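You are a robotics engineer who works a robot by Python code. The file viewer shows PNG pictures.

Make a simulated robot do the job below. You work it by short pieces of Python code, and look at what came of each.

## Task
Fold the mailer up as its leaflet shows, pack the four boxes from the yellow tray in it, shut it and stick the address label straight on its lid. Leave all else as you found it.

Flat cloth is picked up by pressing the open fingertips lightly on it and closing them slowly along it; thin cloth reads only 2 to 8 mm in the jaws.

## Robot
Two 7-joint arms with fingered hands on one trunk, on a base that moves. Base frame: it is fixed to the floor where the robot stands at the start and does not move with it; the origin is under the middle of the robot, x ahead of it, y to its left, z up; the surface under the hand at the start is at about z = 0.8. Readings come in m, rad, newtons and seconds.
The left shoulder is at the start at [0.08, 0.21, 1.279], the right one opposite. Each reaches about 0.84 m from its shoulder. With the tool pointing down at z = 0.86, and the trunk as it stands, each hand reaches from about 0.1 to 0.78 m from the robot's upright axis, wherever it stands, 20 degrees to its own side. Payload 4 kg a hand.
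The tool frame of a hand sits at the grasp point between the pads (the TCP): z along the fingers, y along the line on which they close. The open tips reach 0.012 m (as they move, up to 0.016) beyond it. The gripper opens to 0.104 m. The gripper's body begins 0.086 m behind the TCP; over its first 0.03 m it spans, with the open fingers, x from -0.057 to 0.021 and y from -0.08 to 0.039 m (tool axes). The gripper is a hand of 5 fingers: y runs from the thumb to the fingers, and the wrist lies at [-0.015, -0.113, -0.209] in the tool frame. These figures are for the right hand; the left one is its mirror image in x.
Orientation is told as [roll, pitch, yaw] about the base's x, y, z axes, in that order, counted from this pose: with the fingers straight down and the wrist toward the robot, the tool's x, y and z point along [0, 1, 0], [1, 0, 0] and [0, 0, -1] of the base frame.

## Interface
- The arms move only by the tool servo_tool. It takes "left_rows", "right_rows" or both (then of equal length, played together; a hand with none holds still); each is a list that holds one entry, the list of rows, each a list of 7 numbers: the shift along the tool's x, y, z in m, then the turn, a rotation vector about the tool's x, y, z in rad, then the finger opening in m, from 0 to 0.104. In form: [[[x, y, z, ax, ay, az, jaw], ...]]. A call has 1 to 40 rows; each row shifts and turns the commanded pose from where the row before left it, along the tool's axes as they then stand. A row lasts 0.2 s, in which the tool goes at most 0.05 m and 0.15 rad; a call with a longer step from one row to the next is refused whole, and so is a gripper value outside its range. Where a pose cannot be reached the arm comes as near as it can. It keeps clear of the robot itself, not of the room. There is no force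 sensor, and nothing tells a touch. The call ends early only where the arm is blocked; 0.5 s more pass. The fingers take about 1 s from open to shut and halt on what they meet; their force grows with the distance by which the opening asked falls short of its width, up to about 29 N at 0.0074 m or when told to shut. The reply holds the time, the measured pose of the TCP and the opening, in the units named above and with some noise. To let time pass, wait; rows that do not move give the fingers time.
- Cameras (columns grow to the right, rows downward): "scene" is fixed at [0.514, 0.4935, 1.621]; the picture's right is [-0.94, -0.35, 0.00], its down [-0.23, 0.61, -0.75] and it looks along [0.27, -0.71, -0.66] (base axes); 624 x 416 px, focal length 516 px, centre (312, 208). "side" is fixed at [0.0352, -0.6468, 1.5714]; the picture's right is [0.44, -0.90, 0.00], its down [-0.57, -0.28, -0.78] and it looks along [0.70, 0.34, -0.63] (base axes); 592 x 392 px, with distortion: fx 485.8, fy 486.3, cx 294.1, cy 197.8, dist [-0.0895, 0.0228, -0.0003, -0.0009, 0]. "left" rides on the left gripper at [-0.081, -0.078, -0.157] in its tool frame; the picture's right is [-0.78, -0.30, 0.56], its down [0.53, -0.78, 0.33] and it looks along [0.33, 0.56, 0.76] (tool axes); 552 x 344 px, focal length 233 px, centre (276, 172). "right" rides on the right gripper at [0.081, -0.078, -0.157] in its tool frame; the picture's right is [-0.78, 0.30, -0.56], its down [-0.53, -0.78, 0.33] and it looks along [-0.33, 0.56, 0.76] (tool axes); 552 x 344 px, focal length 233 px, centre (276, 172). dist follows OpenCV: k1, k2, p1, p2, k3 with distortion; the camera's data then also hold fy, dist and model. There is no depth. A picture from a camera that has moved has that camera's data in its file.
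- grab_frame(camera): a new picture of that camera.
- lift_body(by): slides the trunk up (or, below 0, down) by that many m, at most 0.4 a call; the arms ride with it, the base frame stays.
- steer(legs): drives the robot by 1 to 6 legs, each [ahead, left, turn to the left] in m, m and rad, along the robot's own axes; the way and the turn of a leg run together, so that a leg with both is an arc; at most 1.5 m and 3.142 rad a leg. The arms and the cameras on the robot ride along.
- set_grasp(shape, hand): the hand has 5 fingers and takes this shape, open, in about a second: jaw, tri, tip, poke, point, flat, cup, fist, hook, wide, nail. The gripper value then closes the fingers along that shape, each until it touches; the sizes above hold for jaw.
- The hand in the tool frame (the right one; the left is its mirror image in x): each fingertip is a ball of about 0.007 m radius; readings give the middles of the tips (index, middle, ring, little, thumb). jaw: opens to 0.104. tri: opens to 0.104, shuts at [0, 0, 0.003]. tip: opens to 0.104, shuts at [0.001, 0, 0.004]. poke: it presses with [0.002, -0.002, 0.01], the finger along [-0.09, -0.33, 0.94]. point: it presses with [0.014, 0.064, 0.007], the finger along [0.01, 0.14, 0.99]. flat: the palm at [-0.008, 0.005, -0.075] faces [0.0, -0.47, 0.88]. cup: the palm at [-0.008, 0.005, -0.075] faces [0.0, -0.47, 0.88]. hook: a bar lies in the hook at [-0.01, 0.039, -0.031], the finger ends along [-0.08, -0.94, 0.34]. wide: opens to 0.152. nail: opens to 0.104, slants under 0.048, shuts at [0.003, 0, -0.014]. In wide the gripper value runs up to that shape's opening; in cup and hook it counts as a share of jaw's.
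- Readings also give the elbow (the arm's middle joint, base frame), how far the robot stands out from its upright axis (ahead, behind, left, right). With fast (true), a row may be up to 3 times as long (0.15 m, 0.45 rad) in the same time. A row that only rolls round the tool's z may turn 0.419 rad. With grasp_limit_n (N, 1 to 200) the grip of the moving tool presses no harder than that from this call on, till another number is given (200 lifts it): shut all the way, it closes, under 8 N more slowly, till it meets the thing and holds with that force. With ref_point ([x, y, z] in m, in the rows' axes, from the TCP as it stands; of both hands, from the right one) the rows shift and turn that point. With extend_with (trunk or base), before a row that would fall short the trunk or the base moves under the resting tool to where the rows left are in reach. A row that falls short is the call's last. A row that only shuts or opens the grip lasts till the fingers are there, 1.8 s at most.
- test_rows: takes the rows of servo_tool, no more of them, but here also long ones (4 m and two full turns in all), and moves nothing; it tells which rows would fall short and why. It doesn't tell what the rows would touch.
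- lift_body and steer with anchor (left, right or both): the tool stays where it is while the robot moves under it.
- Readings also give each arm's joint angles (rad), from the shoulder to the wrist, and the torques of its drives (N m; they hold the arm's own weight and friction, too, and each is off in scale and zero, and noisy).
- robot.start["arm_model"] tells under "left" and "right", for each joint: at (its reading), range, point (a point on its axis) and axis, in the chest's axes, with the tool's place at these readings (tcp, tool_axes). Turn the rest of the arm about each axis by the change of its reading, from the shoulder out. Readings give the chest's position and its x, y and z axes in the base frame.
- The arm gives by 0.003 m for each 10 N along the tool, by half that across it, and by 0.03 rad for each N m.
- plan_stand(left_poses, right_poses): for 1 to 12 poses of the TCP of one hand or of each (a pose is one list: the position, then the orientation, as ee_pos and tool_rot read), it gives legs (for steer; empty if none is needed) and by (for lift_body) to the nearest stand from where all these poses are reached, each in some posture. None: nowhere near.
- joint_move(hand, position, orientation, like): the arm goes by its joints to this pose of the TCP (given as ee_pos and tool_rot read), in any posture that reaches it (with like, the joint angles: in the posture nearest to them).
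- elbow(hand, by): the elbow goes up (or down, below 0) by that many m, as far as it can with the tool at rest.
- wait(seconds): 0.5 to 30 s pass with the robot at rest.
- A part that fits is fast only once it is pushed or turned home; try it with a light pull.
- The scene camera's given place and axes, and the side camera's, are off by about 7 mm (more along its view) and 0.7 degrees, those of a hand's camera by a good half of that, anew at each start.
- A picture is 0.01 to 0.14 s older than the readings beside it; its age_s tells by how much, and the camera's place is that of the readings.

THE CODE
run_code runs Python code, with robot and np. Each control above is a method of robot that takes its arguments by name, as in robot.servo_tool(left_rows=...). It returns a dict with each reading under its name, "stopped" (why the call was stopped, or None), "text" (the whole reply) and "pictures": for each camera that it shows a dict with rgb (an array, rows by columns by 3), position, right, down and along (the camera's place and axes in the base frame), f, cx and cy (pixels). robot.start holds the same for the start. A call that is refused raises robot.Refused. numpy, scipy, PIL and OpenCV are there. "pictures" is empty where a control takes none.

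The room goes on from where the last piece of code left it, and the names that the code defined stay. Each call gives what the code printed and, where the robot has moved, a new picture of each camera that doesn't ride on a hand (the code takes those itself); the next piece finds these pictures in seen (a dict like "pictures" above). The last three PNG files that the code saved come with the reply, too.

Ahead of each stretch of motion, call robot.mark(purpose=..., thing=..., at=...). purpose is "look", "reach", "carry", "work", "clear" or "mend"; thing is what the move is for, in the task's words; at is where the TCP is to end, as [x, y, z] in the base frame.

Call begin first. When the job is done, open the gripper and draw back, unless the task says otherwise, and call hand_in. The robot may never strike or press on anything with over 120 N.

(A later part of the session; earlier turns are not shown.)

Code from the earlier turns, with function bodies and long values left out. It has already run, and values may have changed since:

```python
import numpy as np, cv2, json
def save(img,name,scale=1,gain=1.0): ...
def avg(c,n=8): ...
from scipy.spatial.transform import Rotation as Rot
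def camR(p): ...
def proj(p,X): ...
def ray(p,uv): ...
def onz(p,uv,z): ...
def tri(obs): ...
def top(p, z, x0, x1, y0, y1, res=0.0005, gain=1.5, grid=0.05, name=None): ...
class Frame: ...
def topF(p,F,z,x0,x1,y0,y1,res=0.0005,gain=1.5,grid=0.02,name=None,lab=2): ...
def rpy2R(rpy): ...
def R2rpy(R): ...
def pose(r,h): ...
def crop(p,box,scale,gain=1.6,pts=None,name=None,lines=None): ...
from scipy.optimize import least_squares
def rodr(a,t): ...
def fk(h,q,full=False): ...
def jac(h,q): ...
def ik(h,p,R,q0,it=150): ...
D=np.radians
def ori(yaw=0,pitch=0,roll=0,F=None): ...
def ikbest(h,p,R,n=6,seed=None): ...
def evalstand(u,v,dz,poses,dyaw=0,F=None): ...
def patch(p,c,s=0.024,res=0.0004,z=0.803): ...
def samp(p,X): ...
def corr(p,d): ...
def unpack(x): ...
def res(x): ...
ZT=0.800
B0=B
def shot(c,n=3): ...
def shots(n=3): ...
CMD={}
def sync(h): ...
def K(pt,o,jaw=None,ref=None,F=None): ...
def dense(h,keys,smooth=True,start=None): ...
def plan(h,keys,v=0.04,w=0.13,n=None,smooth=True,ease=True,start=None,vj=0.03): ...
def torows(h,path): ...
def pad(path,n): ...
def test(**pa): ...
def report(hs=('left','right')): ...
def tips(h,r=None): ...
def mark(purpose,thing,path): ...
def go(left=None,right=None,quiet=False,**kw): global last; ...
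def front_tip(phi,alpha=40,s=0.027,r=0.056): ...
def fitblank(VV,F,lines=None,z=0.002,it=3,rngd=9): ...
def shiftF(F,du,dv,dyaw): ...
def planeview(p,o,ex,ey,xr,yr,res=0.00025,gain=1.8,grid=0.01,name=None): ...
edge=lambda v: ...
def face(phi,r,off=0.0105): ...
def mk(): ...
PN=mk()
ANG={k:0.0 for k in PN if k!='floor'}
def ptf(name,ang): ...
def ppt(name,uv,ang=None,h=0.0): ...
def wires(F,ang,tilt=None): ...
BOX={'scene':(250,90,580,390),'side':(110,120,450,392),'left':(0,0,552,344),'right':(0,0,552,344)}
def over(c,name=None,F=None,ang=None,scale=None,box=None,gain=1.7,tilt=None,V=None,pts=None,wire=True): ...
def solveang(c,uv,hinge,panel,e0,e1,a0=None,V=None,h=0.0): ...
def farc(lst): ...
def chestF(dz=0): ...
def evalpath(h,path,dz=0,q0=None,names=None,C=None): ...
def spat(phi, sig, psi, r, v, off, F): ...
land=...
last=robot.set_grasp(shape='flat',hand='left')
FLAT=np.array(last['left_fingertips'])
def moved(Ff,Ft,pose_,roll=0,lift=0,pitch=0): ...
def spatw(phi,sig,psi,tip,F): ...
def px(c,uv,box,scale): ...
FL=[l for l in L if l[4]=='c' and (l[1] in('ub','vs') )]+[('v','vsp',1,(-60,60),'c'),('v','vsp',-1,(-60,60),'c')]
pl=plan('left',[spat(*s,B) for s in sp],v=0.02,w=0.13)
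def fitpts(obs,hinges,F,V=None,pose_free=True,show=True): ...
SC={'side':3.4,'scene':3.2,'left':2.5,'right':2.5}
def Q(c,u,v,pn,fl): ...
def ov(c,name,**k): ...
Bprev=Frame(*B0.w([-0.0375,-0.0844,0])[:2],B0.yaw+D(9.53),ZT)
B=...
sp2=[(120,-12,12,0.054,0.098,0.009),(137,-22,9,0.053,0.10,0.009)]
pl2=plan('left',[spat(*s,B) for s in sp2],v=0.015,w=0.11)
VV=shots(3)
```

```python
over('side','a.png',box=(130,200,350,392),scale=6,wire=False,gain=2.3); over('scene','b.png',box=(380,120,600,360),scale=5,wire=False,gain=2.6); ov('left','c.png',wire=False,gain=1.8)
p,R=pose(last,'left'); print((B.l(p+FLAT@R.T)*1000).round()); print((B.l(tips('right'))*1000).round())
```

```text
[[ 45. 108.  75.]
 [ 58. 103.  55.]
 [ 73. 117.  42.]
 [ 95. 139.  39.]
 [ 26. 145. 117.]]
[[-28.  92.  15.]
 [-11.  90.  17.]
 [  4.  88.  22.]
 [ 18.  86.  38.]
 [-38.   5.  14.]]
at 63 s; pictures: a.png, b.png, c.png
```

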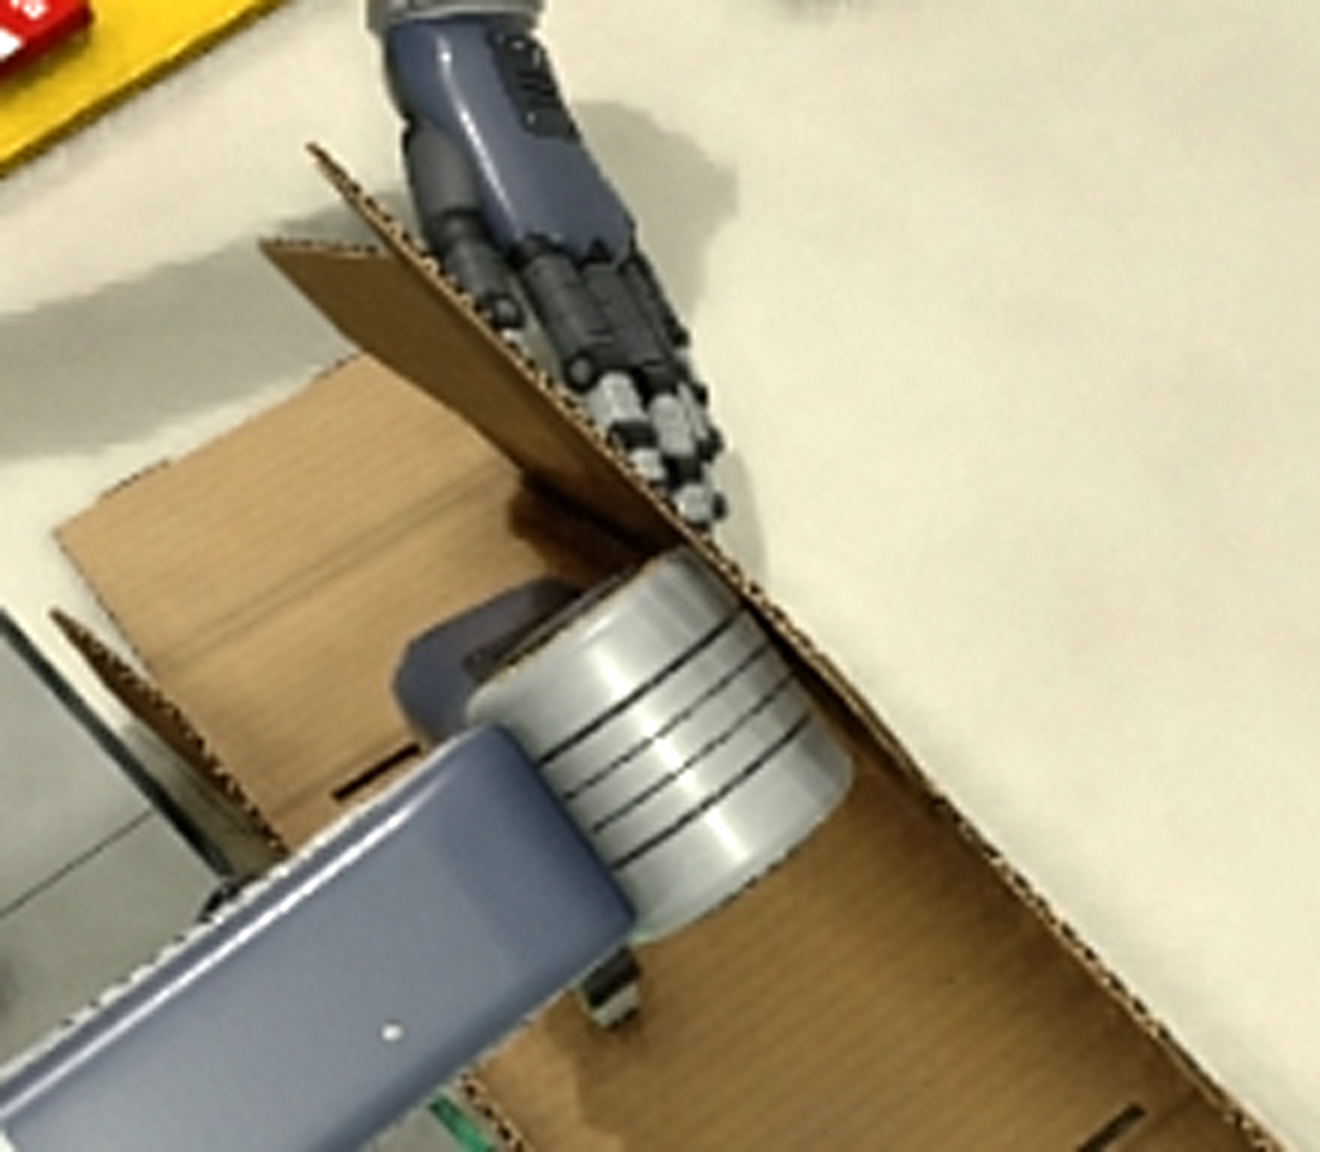

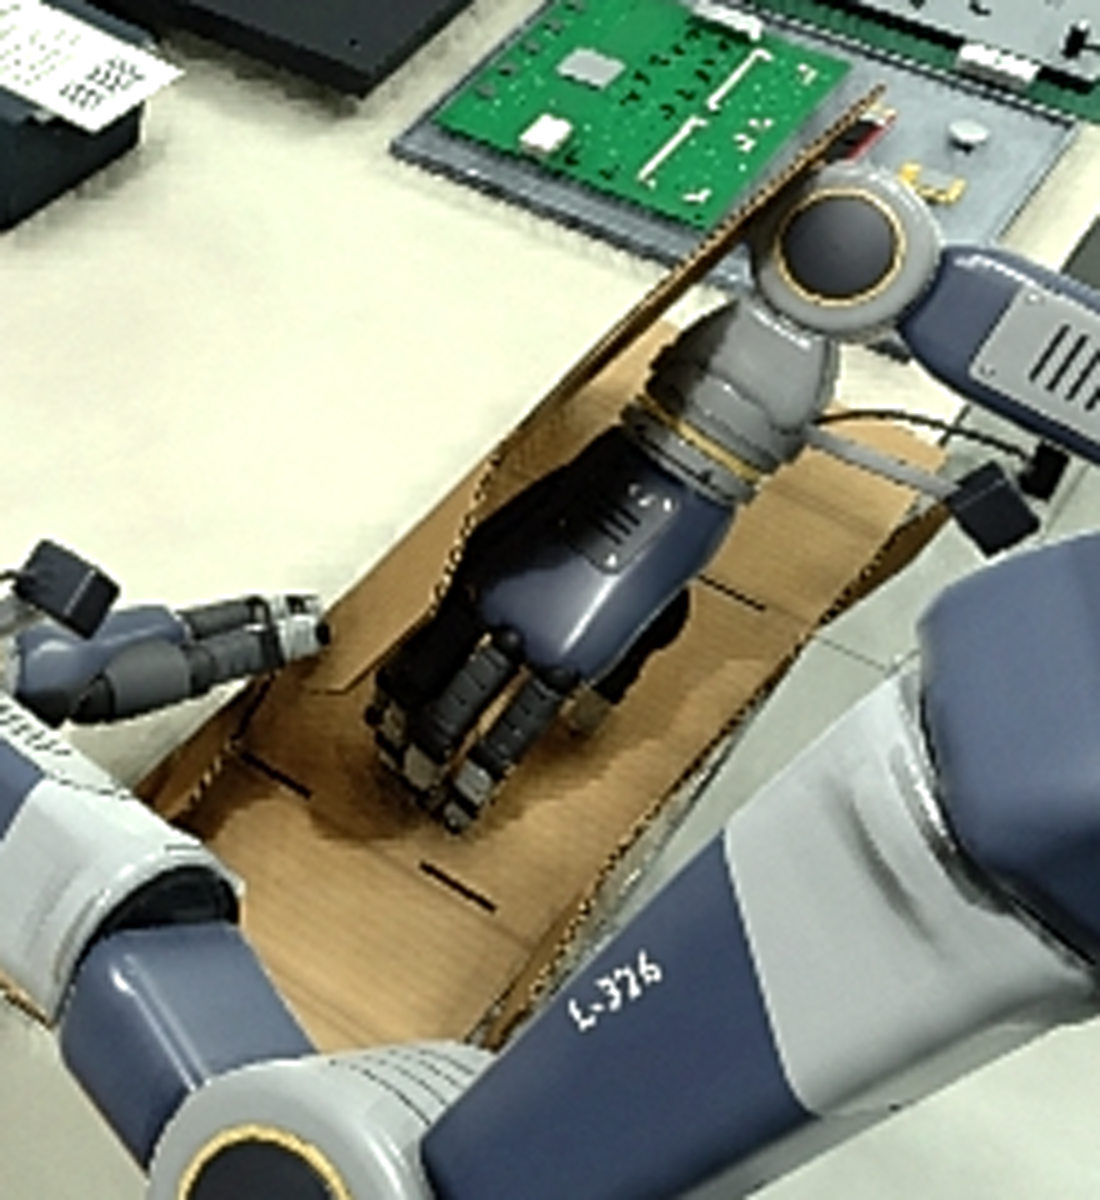

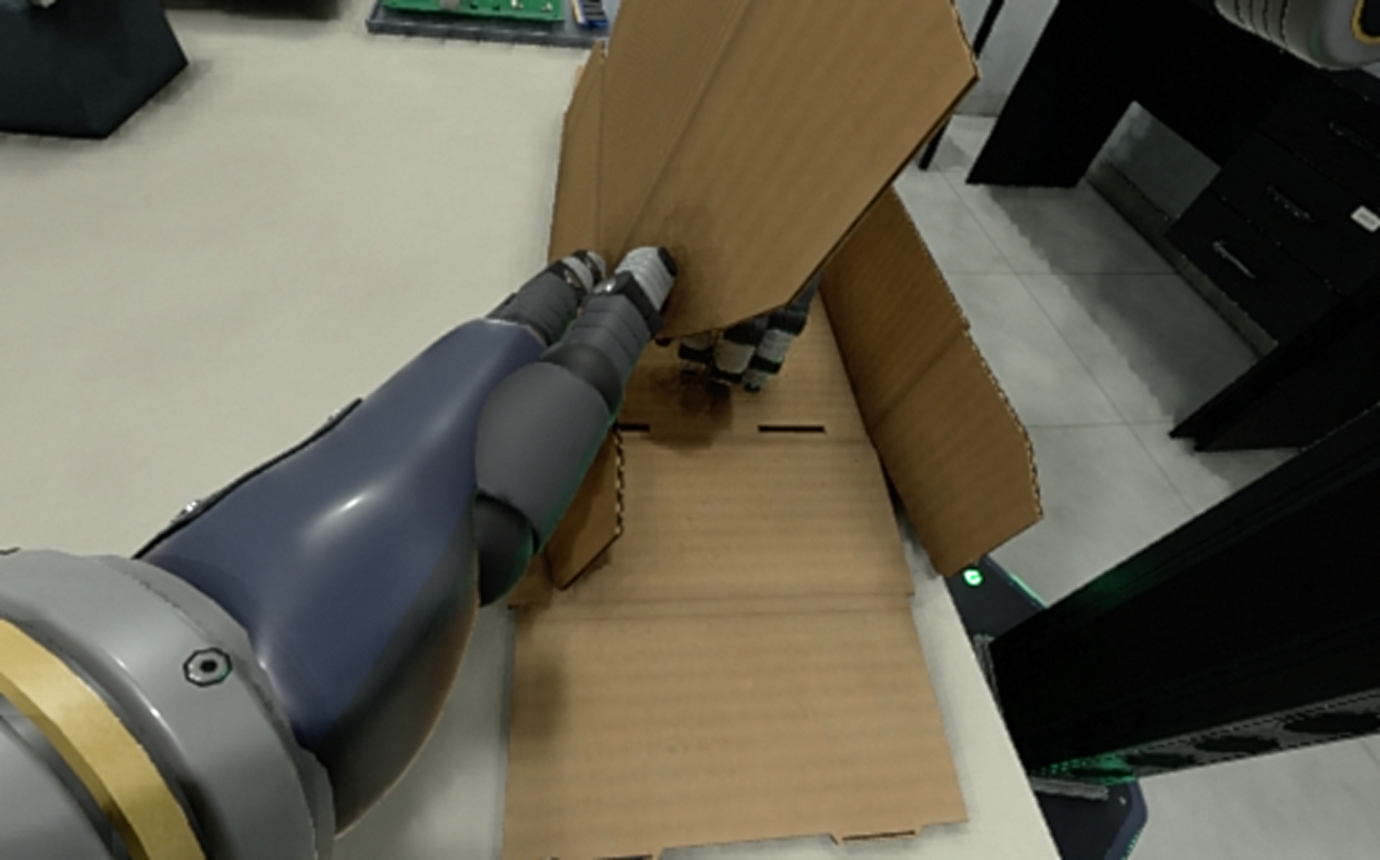

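```python
def fit6(obs,hinges,F,V=None):
    V=V or VV
    def f(x):
        Fx=Frame(F.o[0]+x[0]/1000,F.o[1]+x[1]/1000,F.yaw+D(x[2]),ZT); an=dict(ANG); an.update(zip(hinges,x[6:])); r=[]
        Rt=Rot.from_rotvec([D(x[3]),D(x[4]),0]).as_matrix()
        for c,uv,pn,fl in obs: r+=list(proj(V[c],Fx.w(Rt@ppt(pn,fl,an)+[0,0,x[5]/1000]))-uv)
        return np.r_[r,x[:3]*0.01,x[3:6]*0.1,0.005*(x[6:]-a0)]
    a0=np.array([ANG[h] for h in hinges],float)
    s=least_squares(f,np.r_[np.zeros(6),a0],loss='soft_l1'); x=s.x
    ANG.update({h:round(float(a),1) for h,a in zip(hinges,x[6:])})
    Fx=Frame(F.o[0]+x[0]/1000,F.o[1]+x[1]/1000,F.yaw+D(x[2]),ZT)
    print('shift',(F.l(Fx.o)[:2]*1000).round(1),round(x[2],2),'roll,pitch,z',x[3:6].round(1),{h:ANG[h] for h in hinges},'res',np.abs(s.fun[:2*len(obs)]).reshape(-1,2).max(1).round(1))
    return Fx,(D(x[3]),D(x[4]),x[5]/1000)
def Qx(c,u,v,o,s,pn,fl): return (c,np.array([u,v])/s+o,pn,fl)
ob=[Q('left',978,78,'dL',(287,180)),Q('left',790,305,'dL',(228,180)),Q('left',562,588,'ebL',(85,198)),Q('left',621,535,'ebL',(139,199)),Q('left',792,429,'floor',(-44,120)),Q('left',650,428,'floor',(27,120)),Q('left',967,822,'inL',(-75.5,280)),Q('left',510,606,'outL',(83,201)),Q('left',912,593,'outL',(-83,201)),Q('left',601,45,'back',(156.3,-120)),Q('left',1042,515,'efL',(-139,199)),Q('left',945,577,'efL',(-85,198)),
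Qx('side',310,145,(130,200),6,'tuck',(380,104)),Qx('side',260,242,(130,200),6,'dL',(287,180)),Qx('scene',884,88,(380,120),5,'tuck',(380,-104)),Qx('scene',277,777,(380,120),5,'floor',(44,120)),Qx('scene',457,887,(380,120),5,'floor',(-44,120)),Qx('scene',732,593,(380,120),5,'floor',(-44,-120))]
Bx,tl_=fit6(ob,['back','lid','tuck','dL','ebL','front','efL','outL'],B)
ov('left','c.png',F=Bx,tilt=tl_);ov('right','b.png',F=Bx,tilt=tl_);
```

```text
shift [-2.1  0. ] 0.15 roll,pitch,z [0.3 0.7 3.3] {'back': 114.1, 'lid': -1.5, 'tuck': 0.8, 'dL': 24.2, 'ebL': 14.6, 'front': 79.2, 'efL': -9.6, 'outL': -2.7} res [0.1 0.5 1.4 0.6 0.9 1.3 0.8 1.5 2.2 5.2 0.1 0.3 2.4 1.3 1.4 0.7 1.2 0.8]
at 63 s; pictures: c.png, b.png
```

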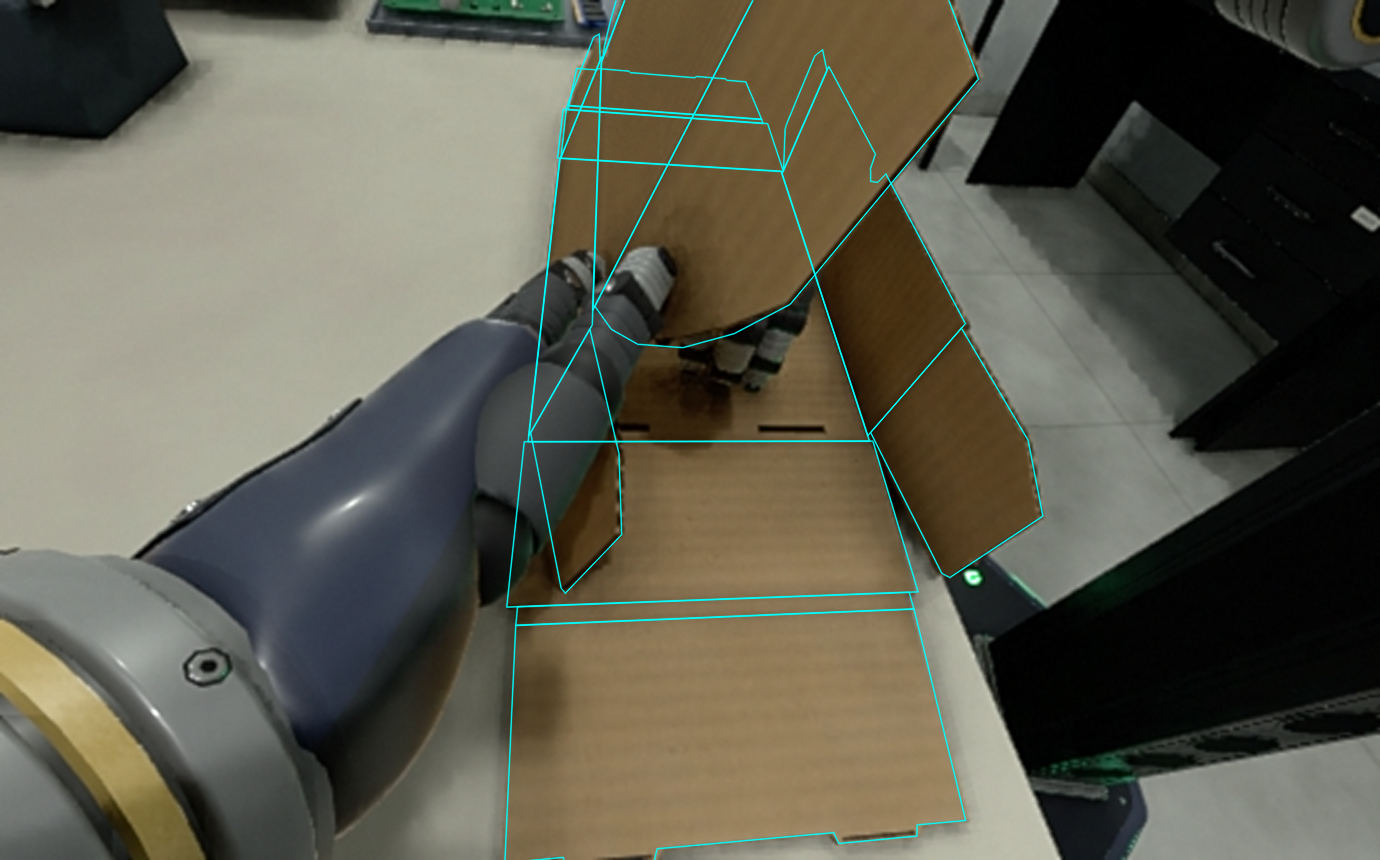

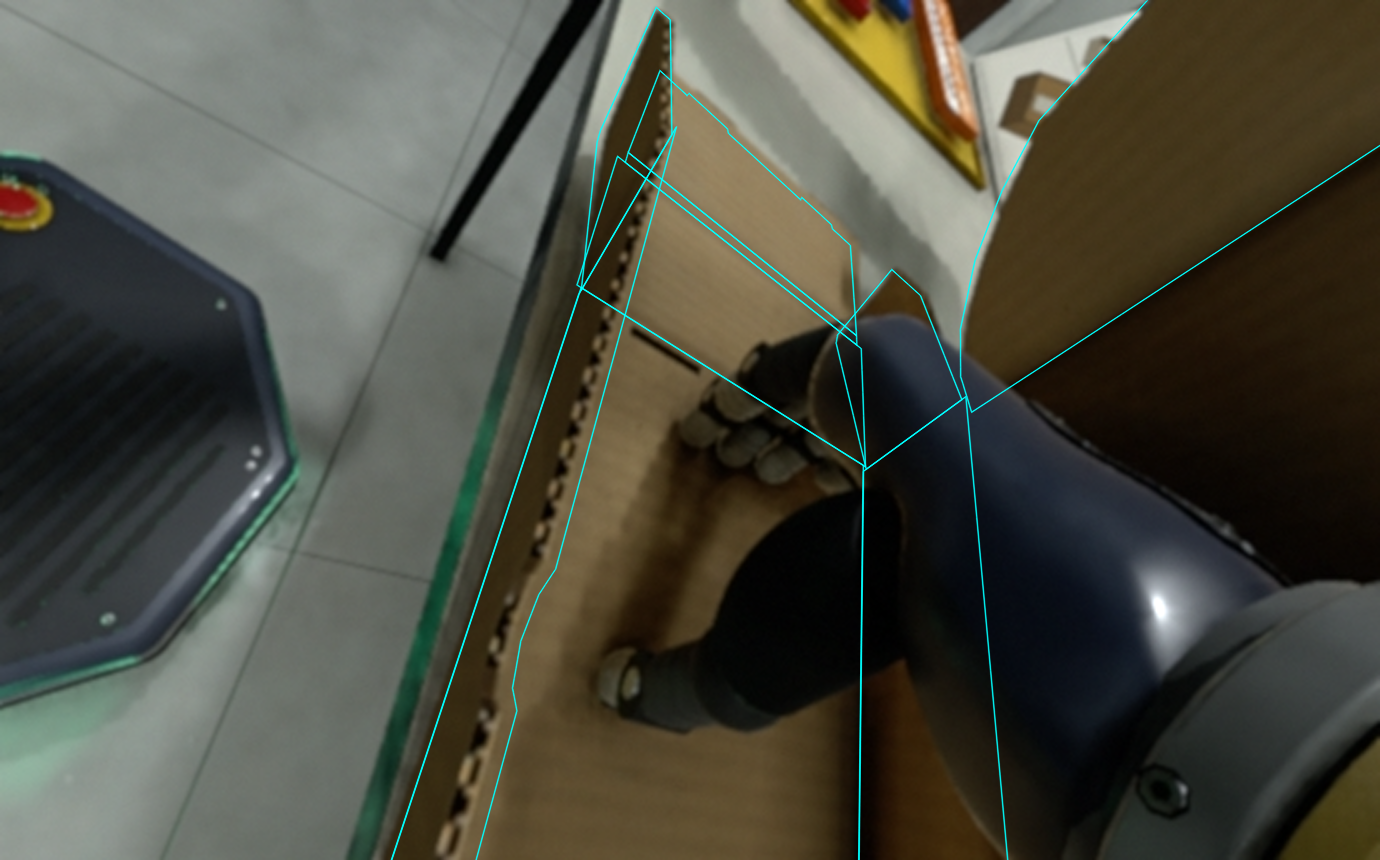

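```python
B=Bx
pr=plan('right',[(CMD['right'][0]+[0,0,0.0045],CMD['right'][1],None)],v=0.002)
def up(k,dz): return (k[0]+[0,0,dz],k[1],k[2])
pl=plan('left',[up(spat(130,-32,9,0.056,0.10,-0.002,B),0.002),up(spat(131,-40,8,0.057,0.10,-0.008,B),0.002)],v=0.012,w=0.08)
p,R,_=pl[-1]; print((B.l(p+FLAT@R.T)*1000).round().tolist(),(B.l(p+R@[0.015,-0.113,-0.209])*1000).round())
test(left=pl)
mark('work','mailer back wall',pl)
go(left=pl,right=pr)
VV=shots(3)
ANG.update(back=128,lid=-15,dL=10,ebL=0,outL=0)
ov('side','a.png'); ov('scene','b.png'); ov('left','c.png');
```

```text
[[29.0, 103.0, 63.0], [38.0, 100.0, 41.0], [55.0, 113.0, 29.0], [82.0, 129.0, 27.0], [27.0, 133.0, 115.0]] [202. 269. 209.]
left 6 every row is in reach
t 65.1 chest z 1.2783
left tcp [ 29.6 201.4  69.6] ypr [-91.9  12.3 -49.9] err [3.1 1.5 5.7] [-1.5 -0.3  1.9] gap 0.0962 q [ 0.4   0.83 -0.95  0.72  1.4  -1.84 -0.83] tau [-2.27, 3.24, -1.3, 6.34, -0.04, -1.9, -0.39]
right tcp [-31.2  44.7  13.5] ypr [79.7 -0.4 -4.5] err [-0.5  1.1  3.5] [ 0.3 -0.6  0.3] gap 0.0801 q [-0.52  0.06  0.31  1.6   0.61 -1.45 -1.4 ] tau [0.49, 4.54, 1.09, 2.46, -0.73, 1.05, -0.2]
at 65 s; pictures: scene, side, a.png, b.png, c.png
```

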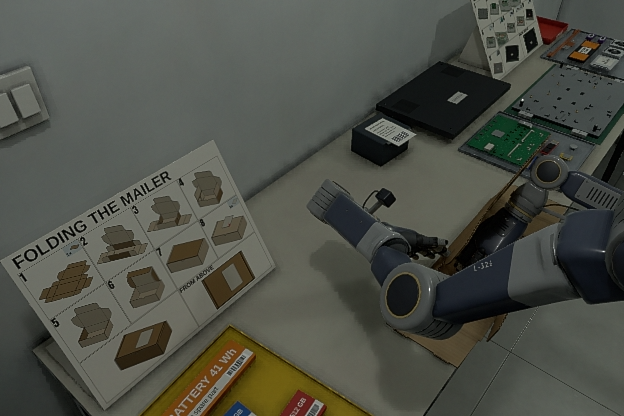

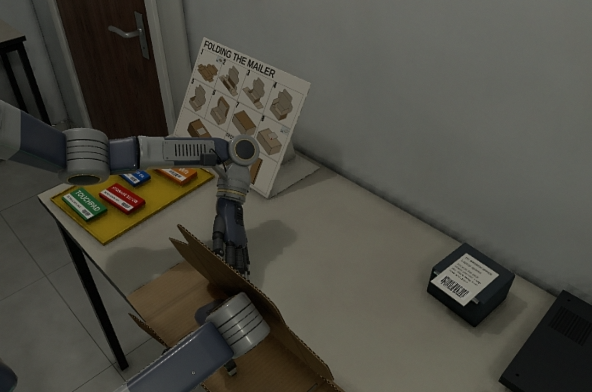

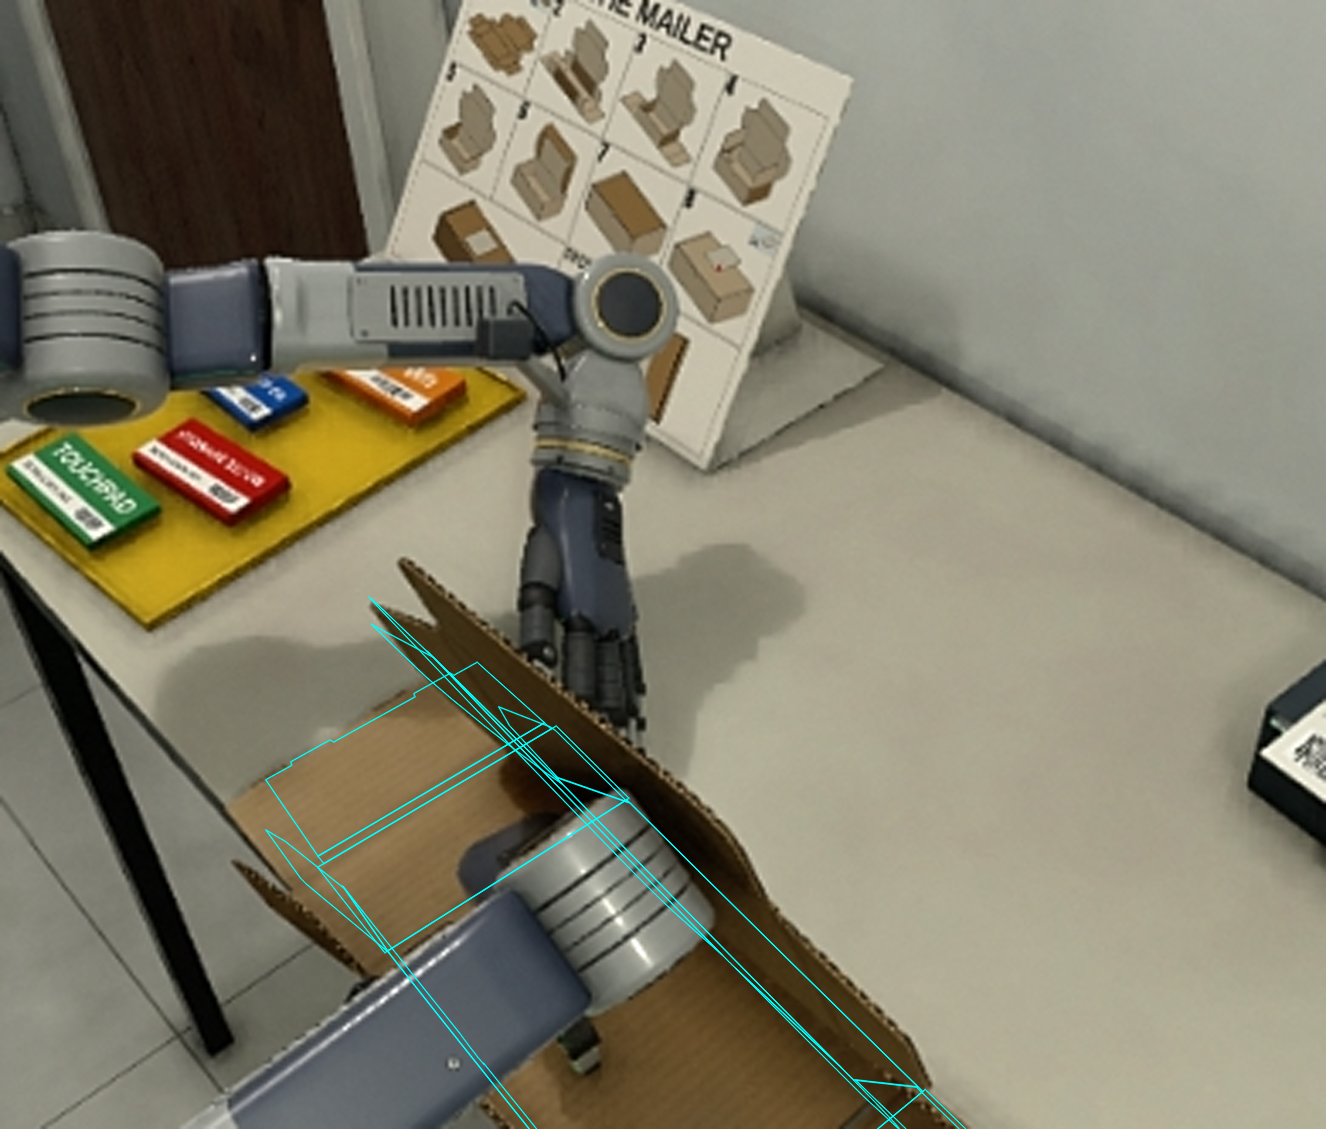

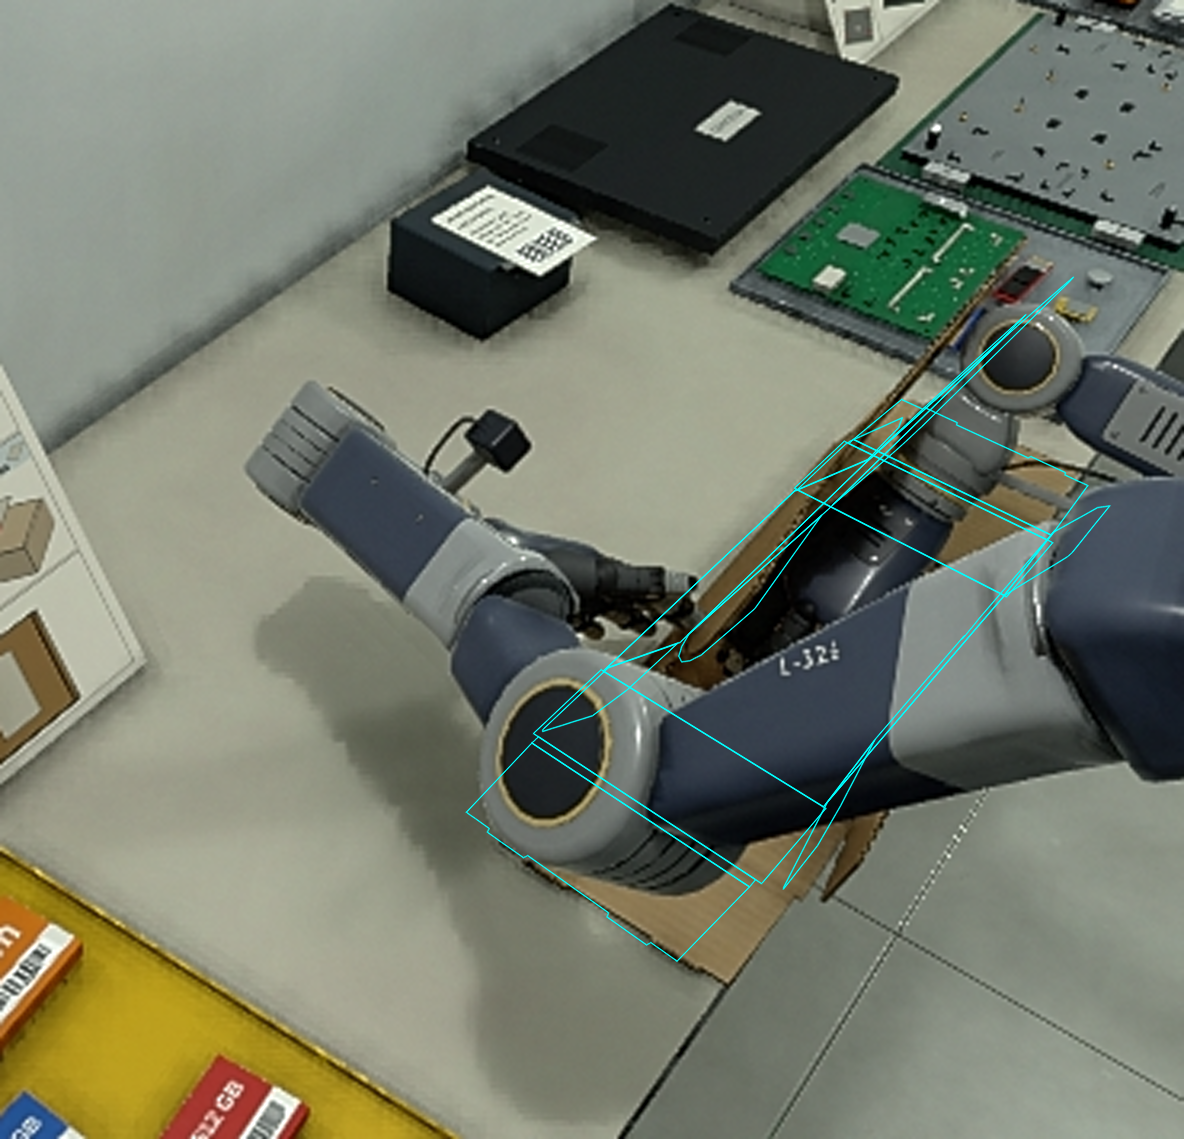

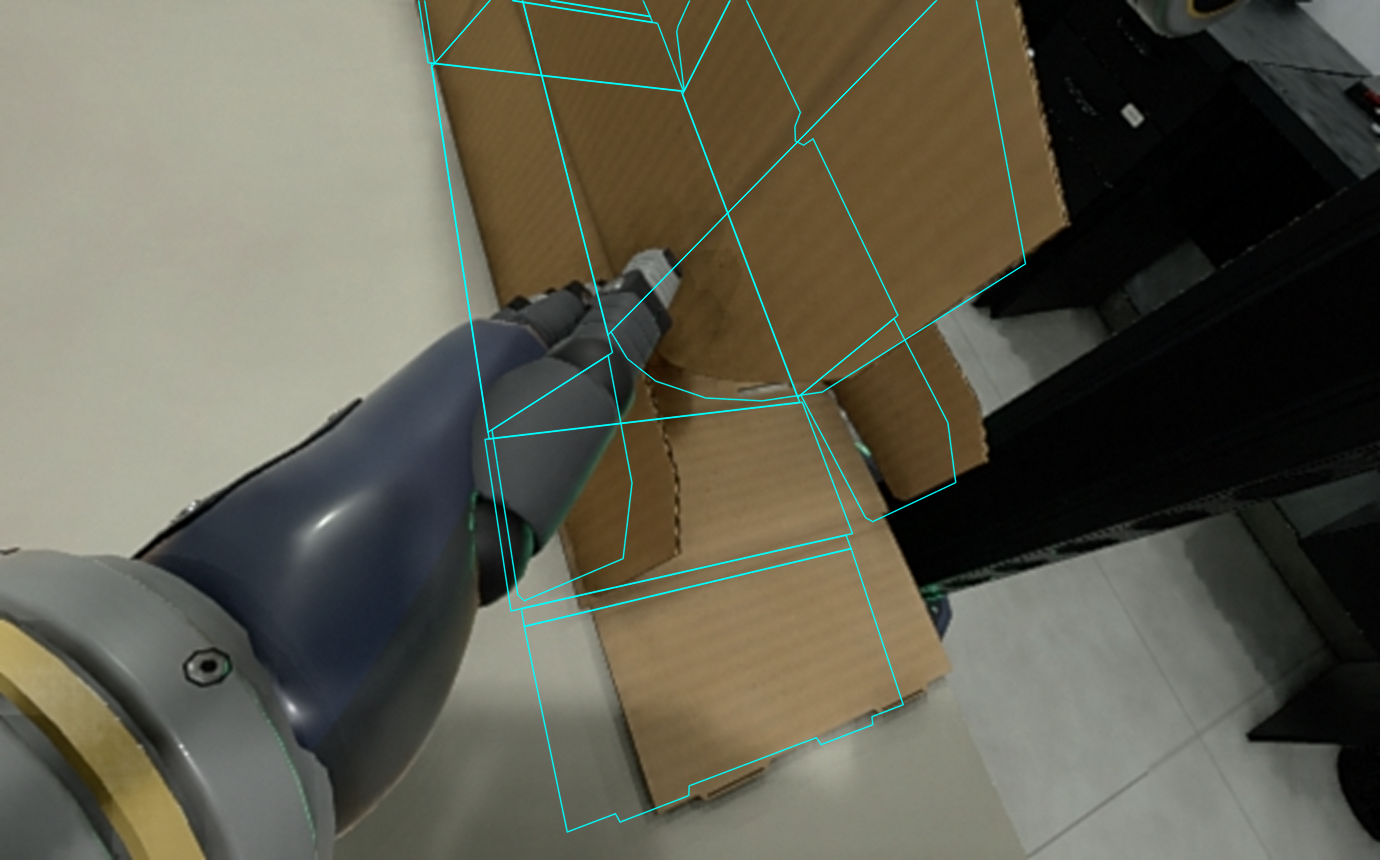

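```python
ob=[Q('left',948,678,'inL',(-75.5,280)),Q('left',657,813,'inL',(75.5,280)),Q('left',580,606,'outL',(83,201)),Q('left',680,552,'ebL',(139,199)),Q('left',1068,224,'dL',(287,180)),Q('left',987,460,'efL',(-139,199)),Q('left',765,389,'floor',(-44,120)),Q('left',433,60,'floor',(81.3,-122)),
Q('side',402,560,'tuck',(380,104)),Q('side',370,599,'dL',(287,180)),Q('side',228,805,'inL',(-75.5,280)),Q('scene',726,984,'inL',(-75.5,280)),Q('scene',1028,238,'tuck',(380,-104)),Q('left',665,362,'dL',(170,143))]
Bx,tl_=fit6(ob,['back','lid','dL','ebL','efL'],B)
B=Bx
print({k:(B.l(v)[:2]*1000).round() for k,v in land.items()}); print(chestF().l(B.o),np.degrees(B.yaw-chestF().yaw))
print((B.l(tips('right'))*1000).round())
ov('left','c.png',F=Bx,tilt=tl_);ov('right','b.png',F=Bx,tilt=tl_);
```

```text
shift [-10.   -0.1] 4.12 roll,pitch,z [-0.6  1.1  2.5] {'back': 111.1, 'lid': -0.6, 'dL': 11.2, 'ebL': 9.2, 'efL': -7.8} res [2.6 2.7 2.2 0.4 0.4 0.5 0.3 4.1 2.9 0.4 1.4 0.9 1.9 4.5]
{'ptray_FL': array([ -44., -338.]), 'ptray_BL': array([ 241., -337.]), 'laptop': array([ 280., -376.]), 'disp': array([ 369., -143.]), 'leaflet': array([344., 313.]), 'ytray_BR': array([298., 469.]), 'ytray_FR': array([-32., 445.]), 'edge0': array([-74., 108.]), 'edge1': array([-77., -98.])}
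[ 0.39938367 -0.07202506 -0.4783    ] 14.048927679551987
[[-11.  94.   9.]
 [  4.  89.  10.]
 [ 20.  84.  16.]
 [ 33.  82.  33.]
 [-29.   0.  10.]]
at 65 s; pictures: c.png, b.png
```

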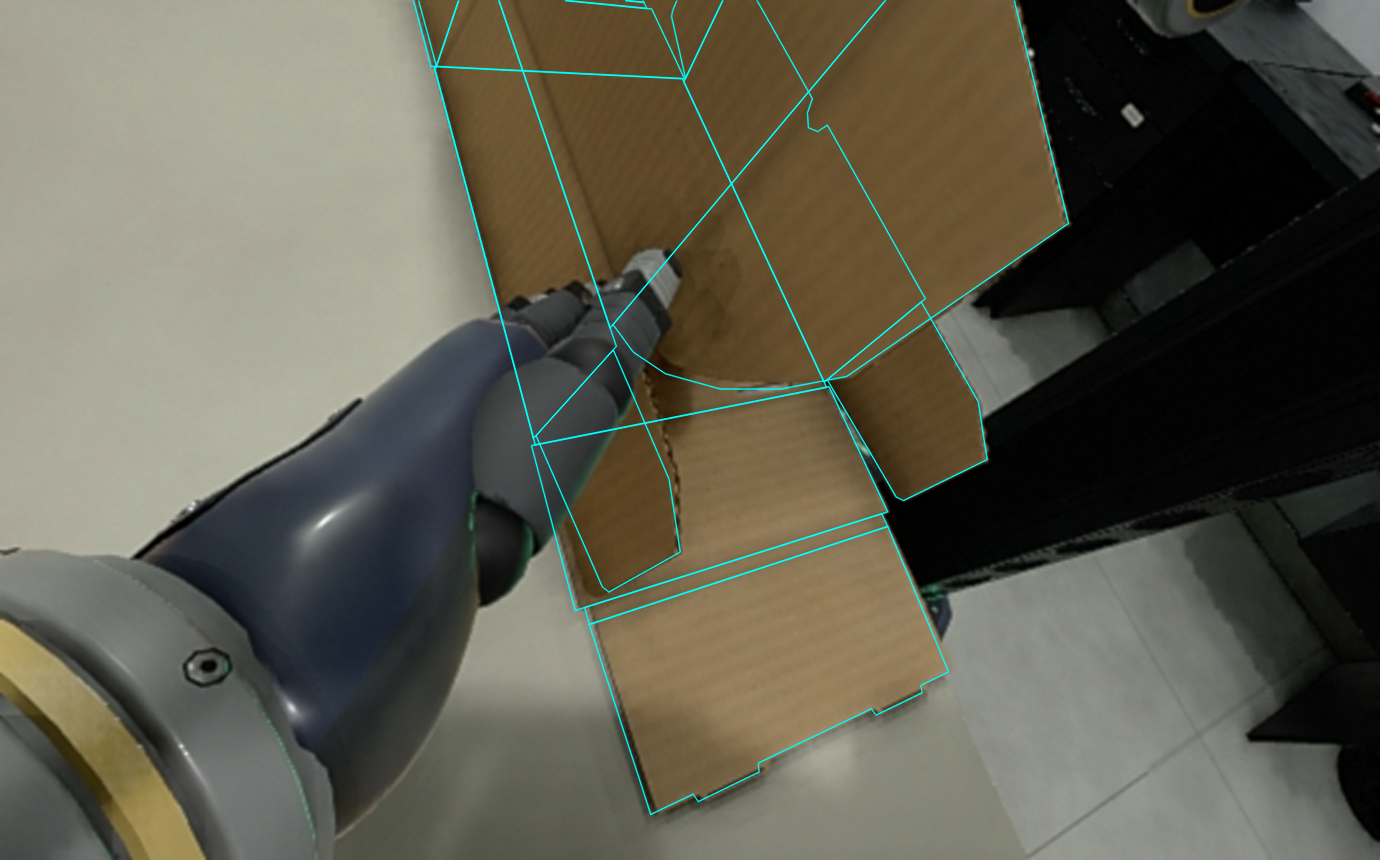

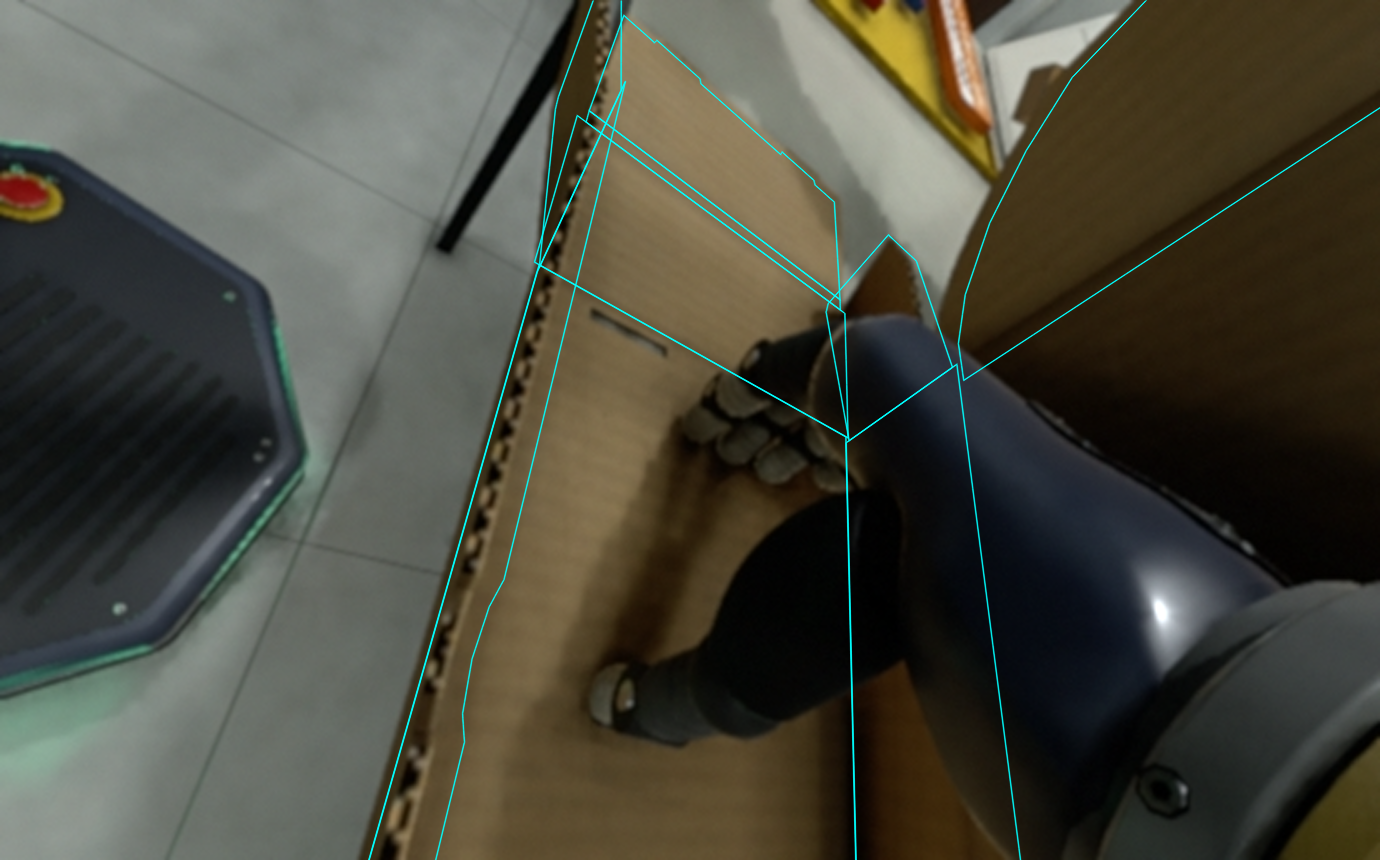

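```python
import inspect
print(ANG)
report()
VV=shots(3)
for c in ('side','scene','left'):
    save(VV[c]['rgb'],c+'.png') if False else None
```

```text
{'front': 79.2, 'back': 111.1, 'lid': -0.6, 'tuck': 0.8, 'efL': -7.8, 'ebL': 9.2, 'outL': 0, 'spL': 0.0, 'inL': 0.0, 'dL': 11.2, 'efR': -12, 'ebR': 0.0, 'outR': 0.0, 'spR': 0.0, 'inR': 0.0, 'dR': 0.0}
left tcp [ 54.  198.1  69.6] ypr [-96.1  12.3 -49.9] err [3.2 1.3 5.7] [-1.5 -0.2  1.9] gap 0.0962 q [ 0.4   0.83 -0.95  0.72  1.4  -1.84 -0.83] tau [-2.27, 3.24, -1.3, 6.34, -0.04, -1.9, -0.39]
right tcp [-18.   46.2  13.5] ypr [75.6 -0.4 -4.5] err [-0.5  1.1  3.5] [ 0.3 -0.6  0.3] gap 0.0801 q [-0.52  0.06  0.31  1.6   0.61 -1.45 -1.4 ] tau [0.49, 4.54, 1.09, 2.46, -0.73, 1.05, -0.2]
at 65 s; pictures: none, as the robot has not moved
```

```python
ov('side','a.png'); ov('scene','b.png'); ov('left','c.png')
print(PN)
print(BOX,SC)
print((B.l(tips('right'))*1000).round(0) if False else [ (B.l(t)*1000).round(0) for t in tips('right')])
print([ (B.l(t)*1000).round(0) for t in tips('left')])
```

```text
{'floor': (None, None, None, [(-81.3, -125.7), (81.3, -125.7), (81.3, 125.7), (-81.3, 125.7)]), 'front': ('floor', (-81.3, 0), (0, 1), [(-81.3, -122.4), (-156.5, -122.4), (-156.5, -10), (-150, -7), (-146.5, 0), (-150, 7), (-156.5, 10), (-156.5, 122.4), (-81.3, 122.4)]), 'back': ('floor', (81.3, 0), (0, -1), [(81.3, -122.4), (156.3, -122.4), (156.3, 122.4), (81.3, 122.4)]), 'lid': ('back', (156.3, 0), (0, -1), [(156.3, -114.2), (315.6, -114.2), (315.6, 114.2), (156.3, 114.2)]), 'tuck': ('lid', (315.6, 0), (0, -1), [(315.6, -109.3), (368, -109.3), (379, -105), (384, -94), (384, 94), (379, 105), (368, 109.3), (315.6, 109.3)]), 'efL': ('front', (0, 122.4), (1, 0), [(-84, 122.4), (-84, 196), (-87, 199.2), (-139, 199.2), (-150.5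, 175), (-154, 122.4)]), 'ebL': ('back', (0, 122.4), (1, 0), [(84, 122.4), (84, 196), (87, 199.2), (139, 199.2), (150.5, 175), (154, 122.4)]), 'outL': ('floor', (0, 125.7), (1, 0), [(-83, 125.7), (-83, 201.2), (83, 201.2), (83, 125.7)]), 'spL': ('outL', (0, 201.2), (1, 0), [(-79, 201.2), (-79, 208.2), (79, 208.2), (79, 201.2)]), 'inL': ('spL', (0, 208.2), (1, 0), [(-79, 208.2), (-75.5, 280), (-58, 280), (-57, 283), (-30, 283), (-29, 280), (29, 280), (30, 283), (57, 283), (58, 280), (75.5, 280), (79, 208.2)]), 'dL': ('lid', (0, 114.2), (1, 0), [(158.5, 114.2), (161, 128), (170, 143), (188, 160), (208, 172), (228, 180), (287, 180), (309, 114.2)]), 'efR': ('front', (0, -122.4), (-1, 0), [(-84, -122.4), (-84, -196), (-87, -199.2), (-139, -199.2), (-150.5, -175), (-154, -122.4)]), 'ebR': ('back', (0, -122.4), (-1, 0), [(84, -122.4), (84, -196), (87, -199.2), (139, -199.2), (150.5, -175), (154, -122.4)]), 'outR': ('floor', (0, -125.7), (-1, 0), [(-83, -125.7), (-83, -201.2), (83, -201.2), (83, -125.7)]), 'spR': ('outR', (0, -201.2), (-1, 0), [(-79, -201.2), (-79, -208.2), (79, -208.2), (79, -201.2)]), 'inR': ('spR', (0, -208.2), (-1, 0), [(-79, -208.2), (-75.5, -280), (-58, -280), (-57, -283), (-30, -283), (-29, -280), (29, -280), (30, -283), (57, -283), (58, -280), (75.5, -280), (79, -208.2)]), 'dR': ('lid', (0, -114.2), (-1, 0), [(158.5, -114.2), (161, -128), (170, -143), (188, -160), (208, -172), (228, -180), (287, -180), (309, -114.2)])}
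{'scene': (230, 60, 600, 416), 'side': (60, 60, 450, 392), 'left': (0, 0, 552, 344), 'right': (0, 0, 552, 344)} {'side': 3.4, 'scene': 3.2, 'left': 2.5, 'right': 2.5}
[array([-11.,  94.,   9.]), array([ 4., 89., 10.]), array([20., 84., 16.]), array([33., 82., 33.]), array([-29.,   0.,  10.])]
[array([ 52., 105.,  70.]), array([65., 91., 51.]), array([ 84., 101.,  39.]), array([109., 122.,  36.]), array([ 56., 129., 118.])]
at 65 s; pictures: a.png, b.png, c.png
```

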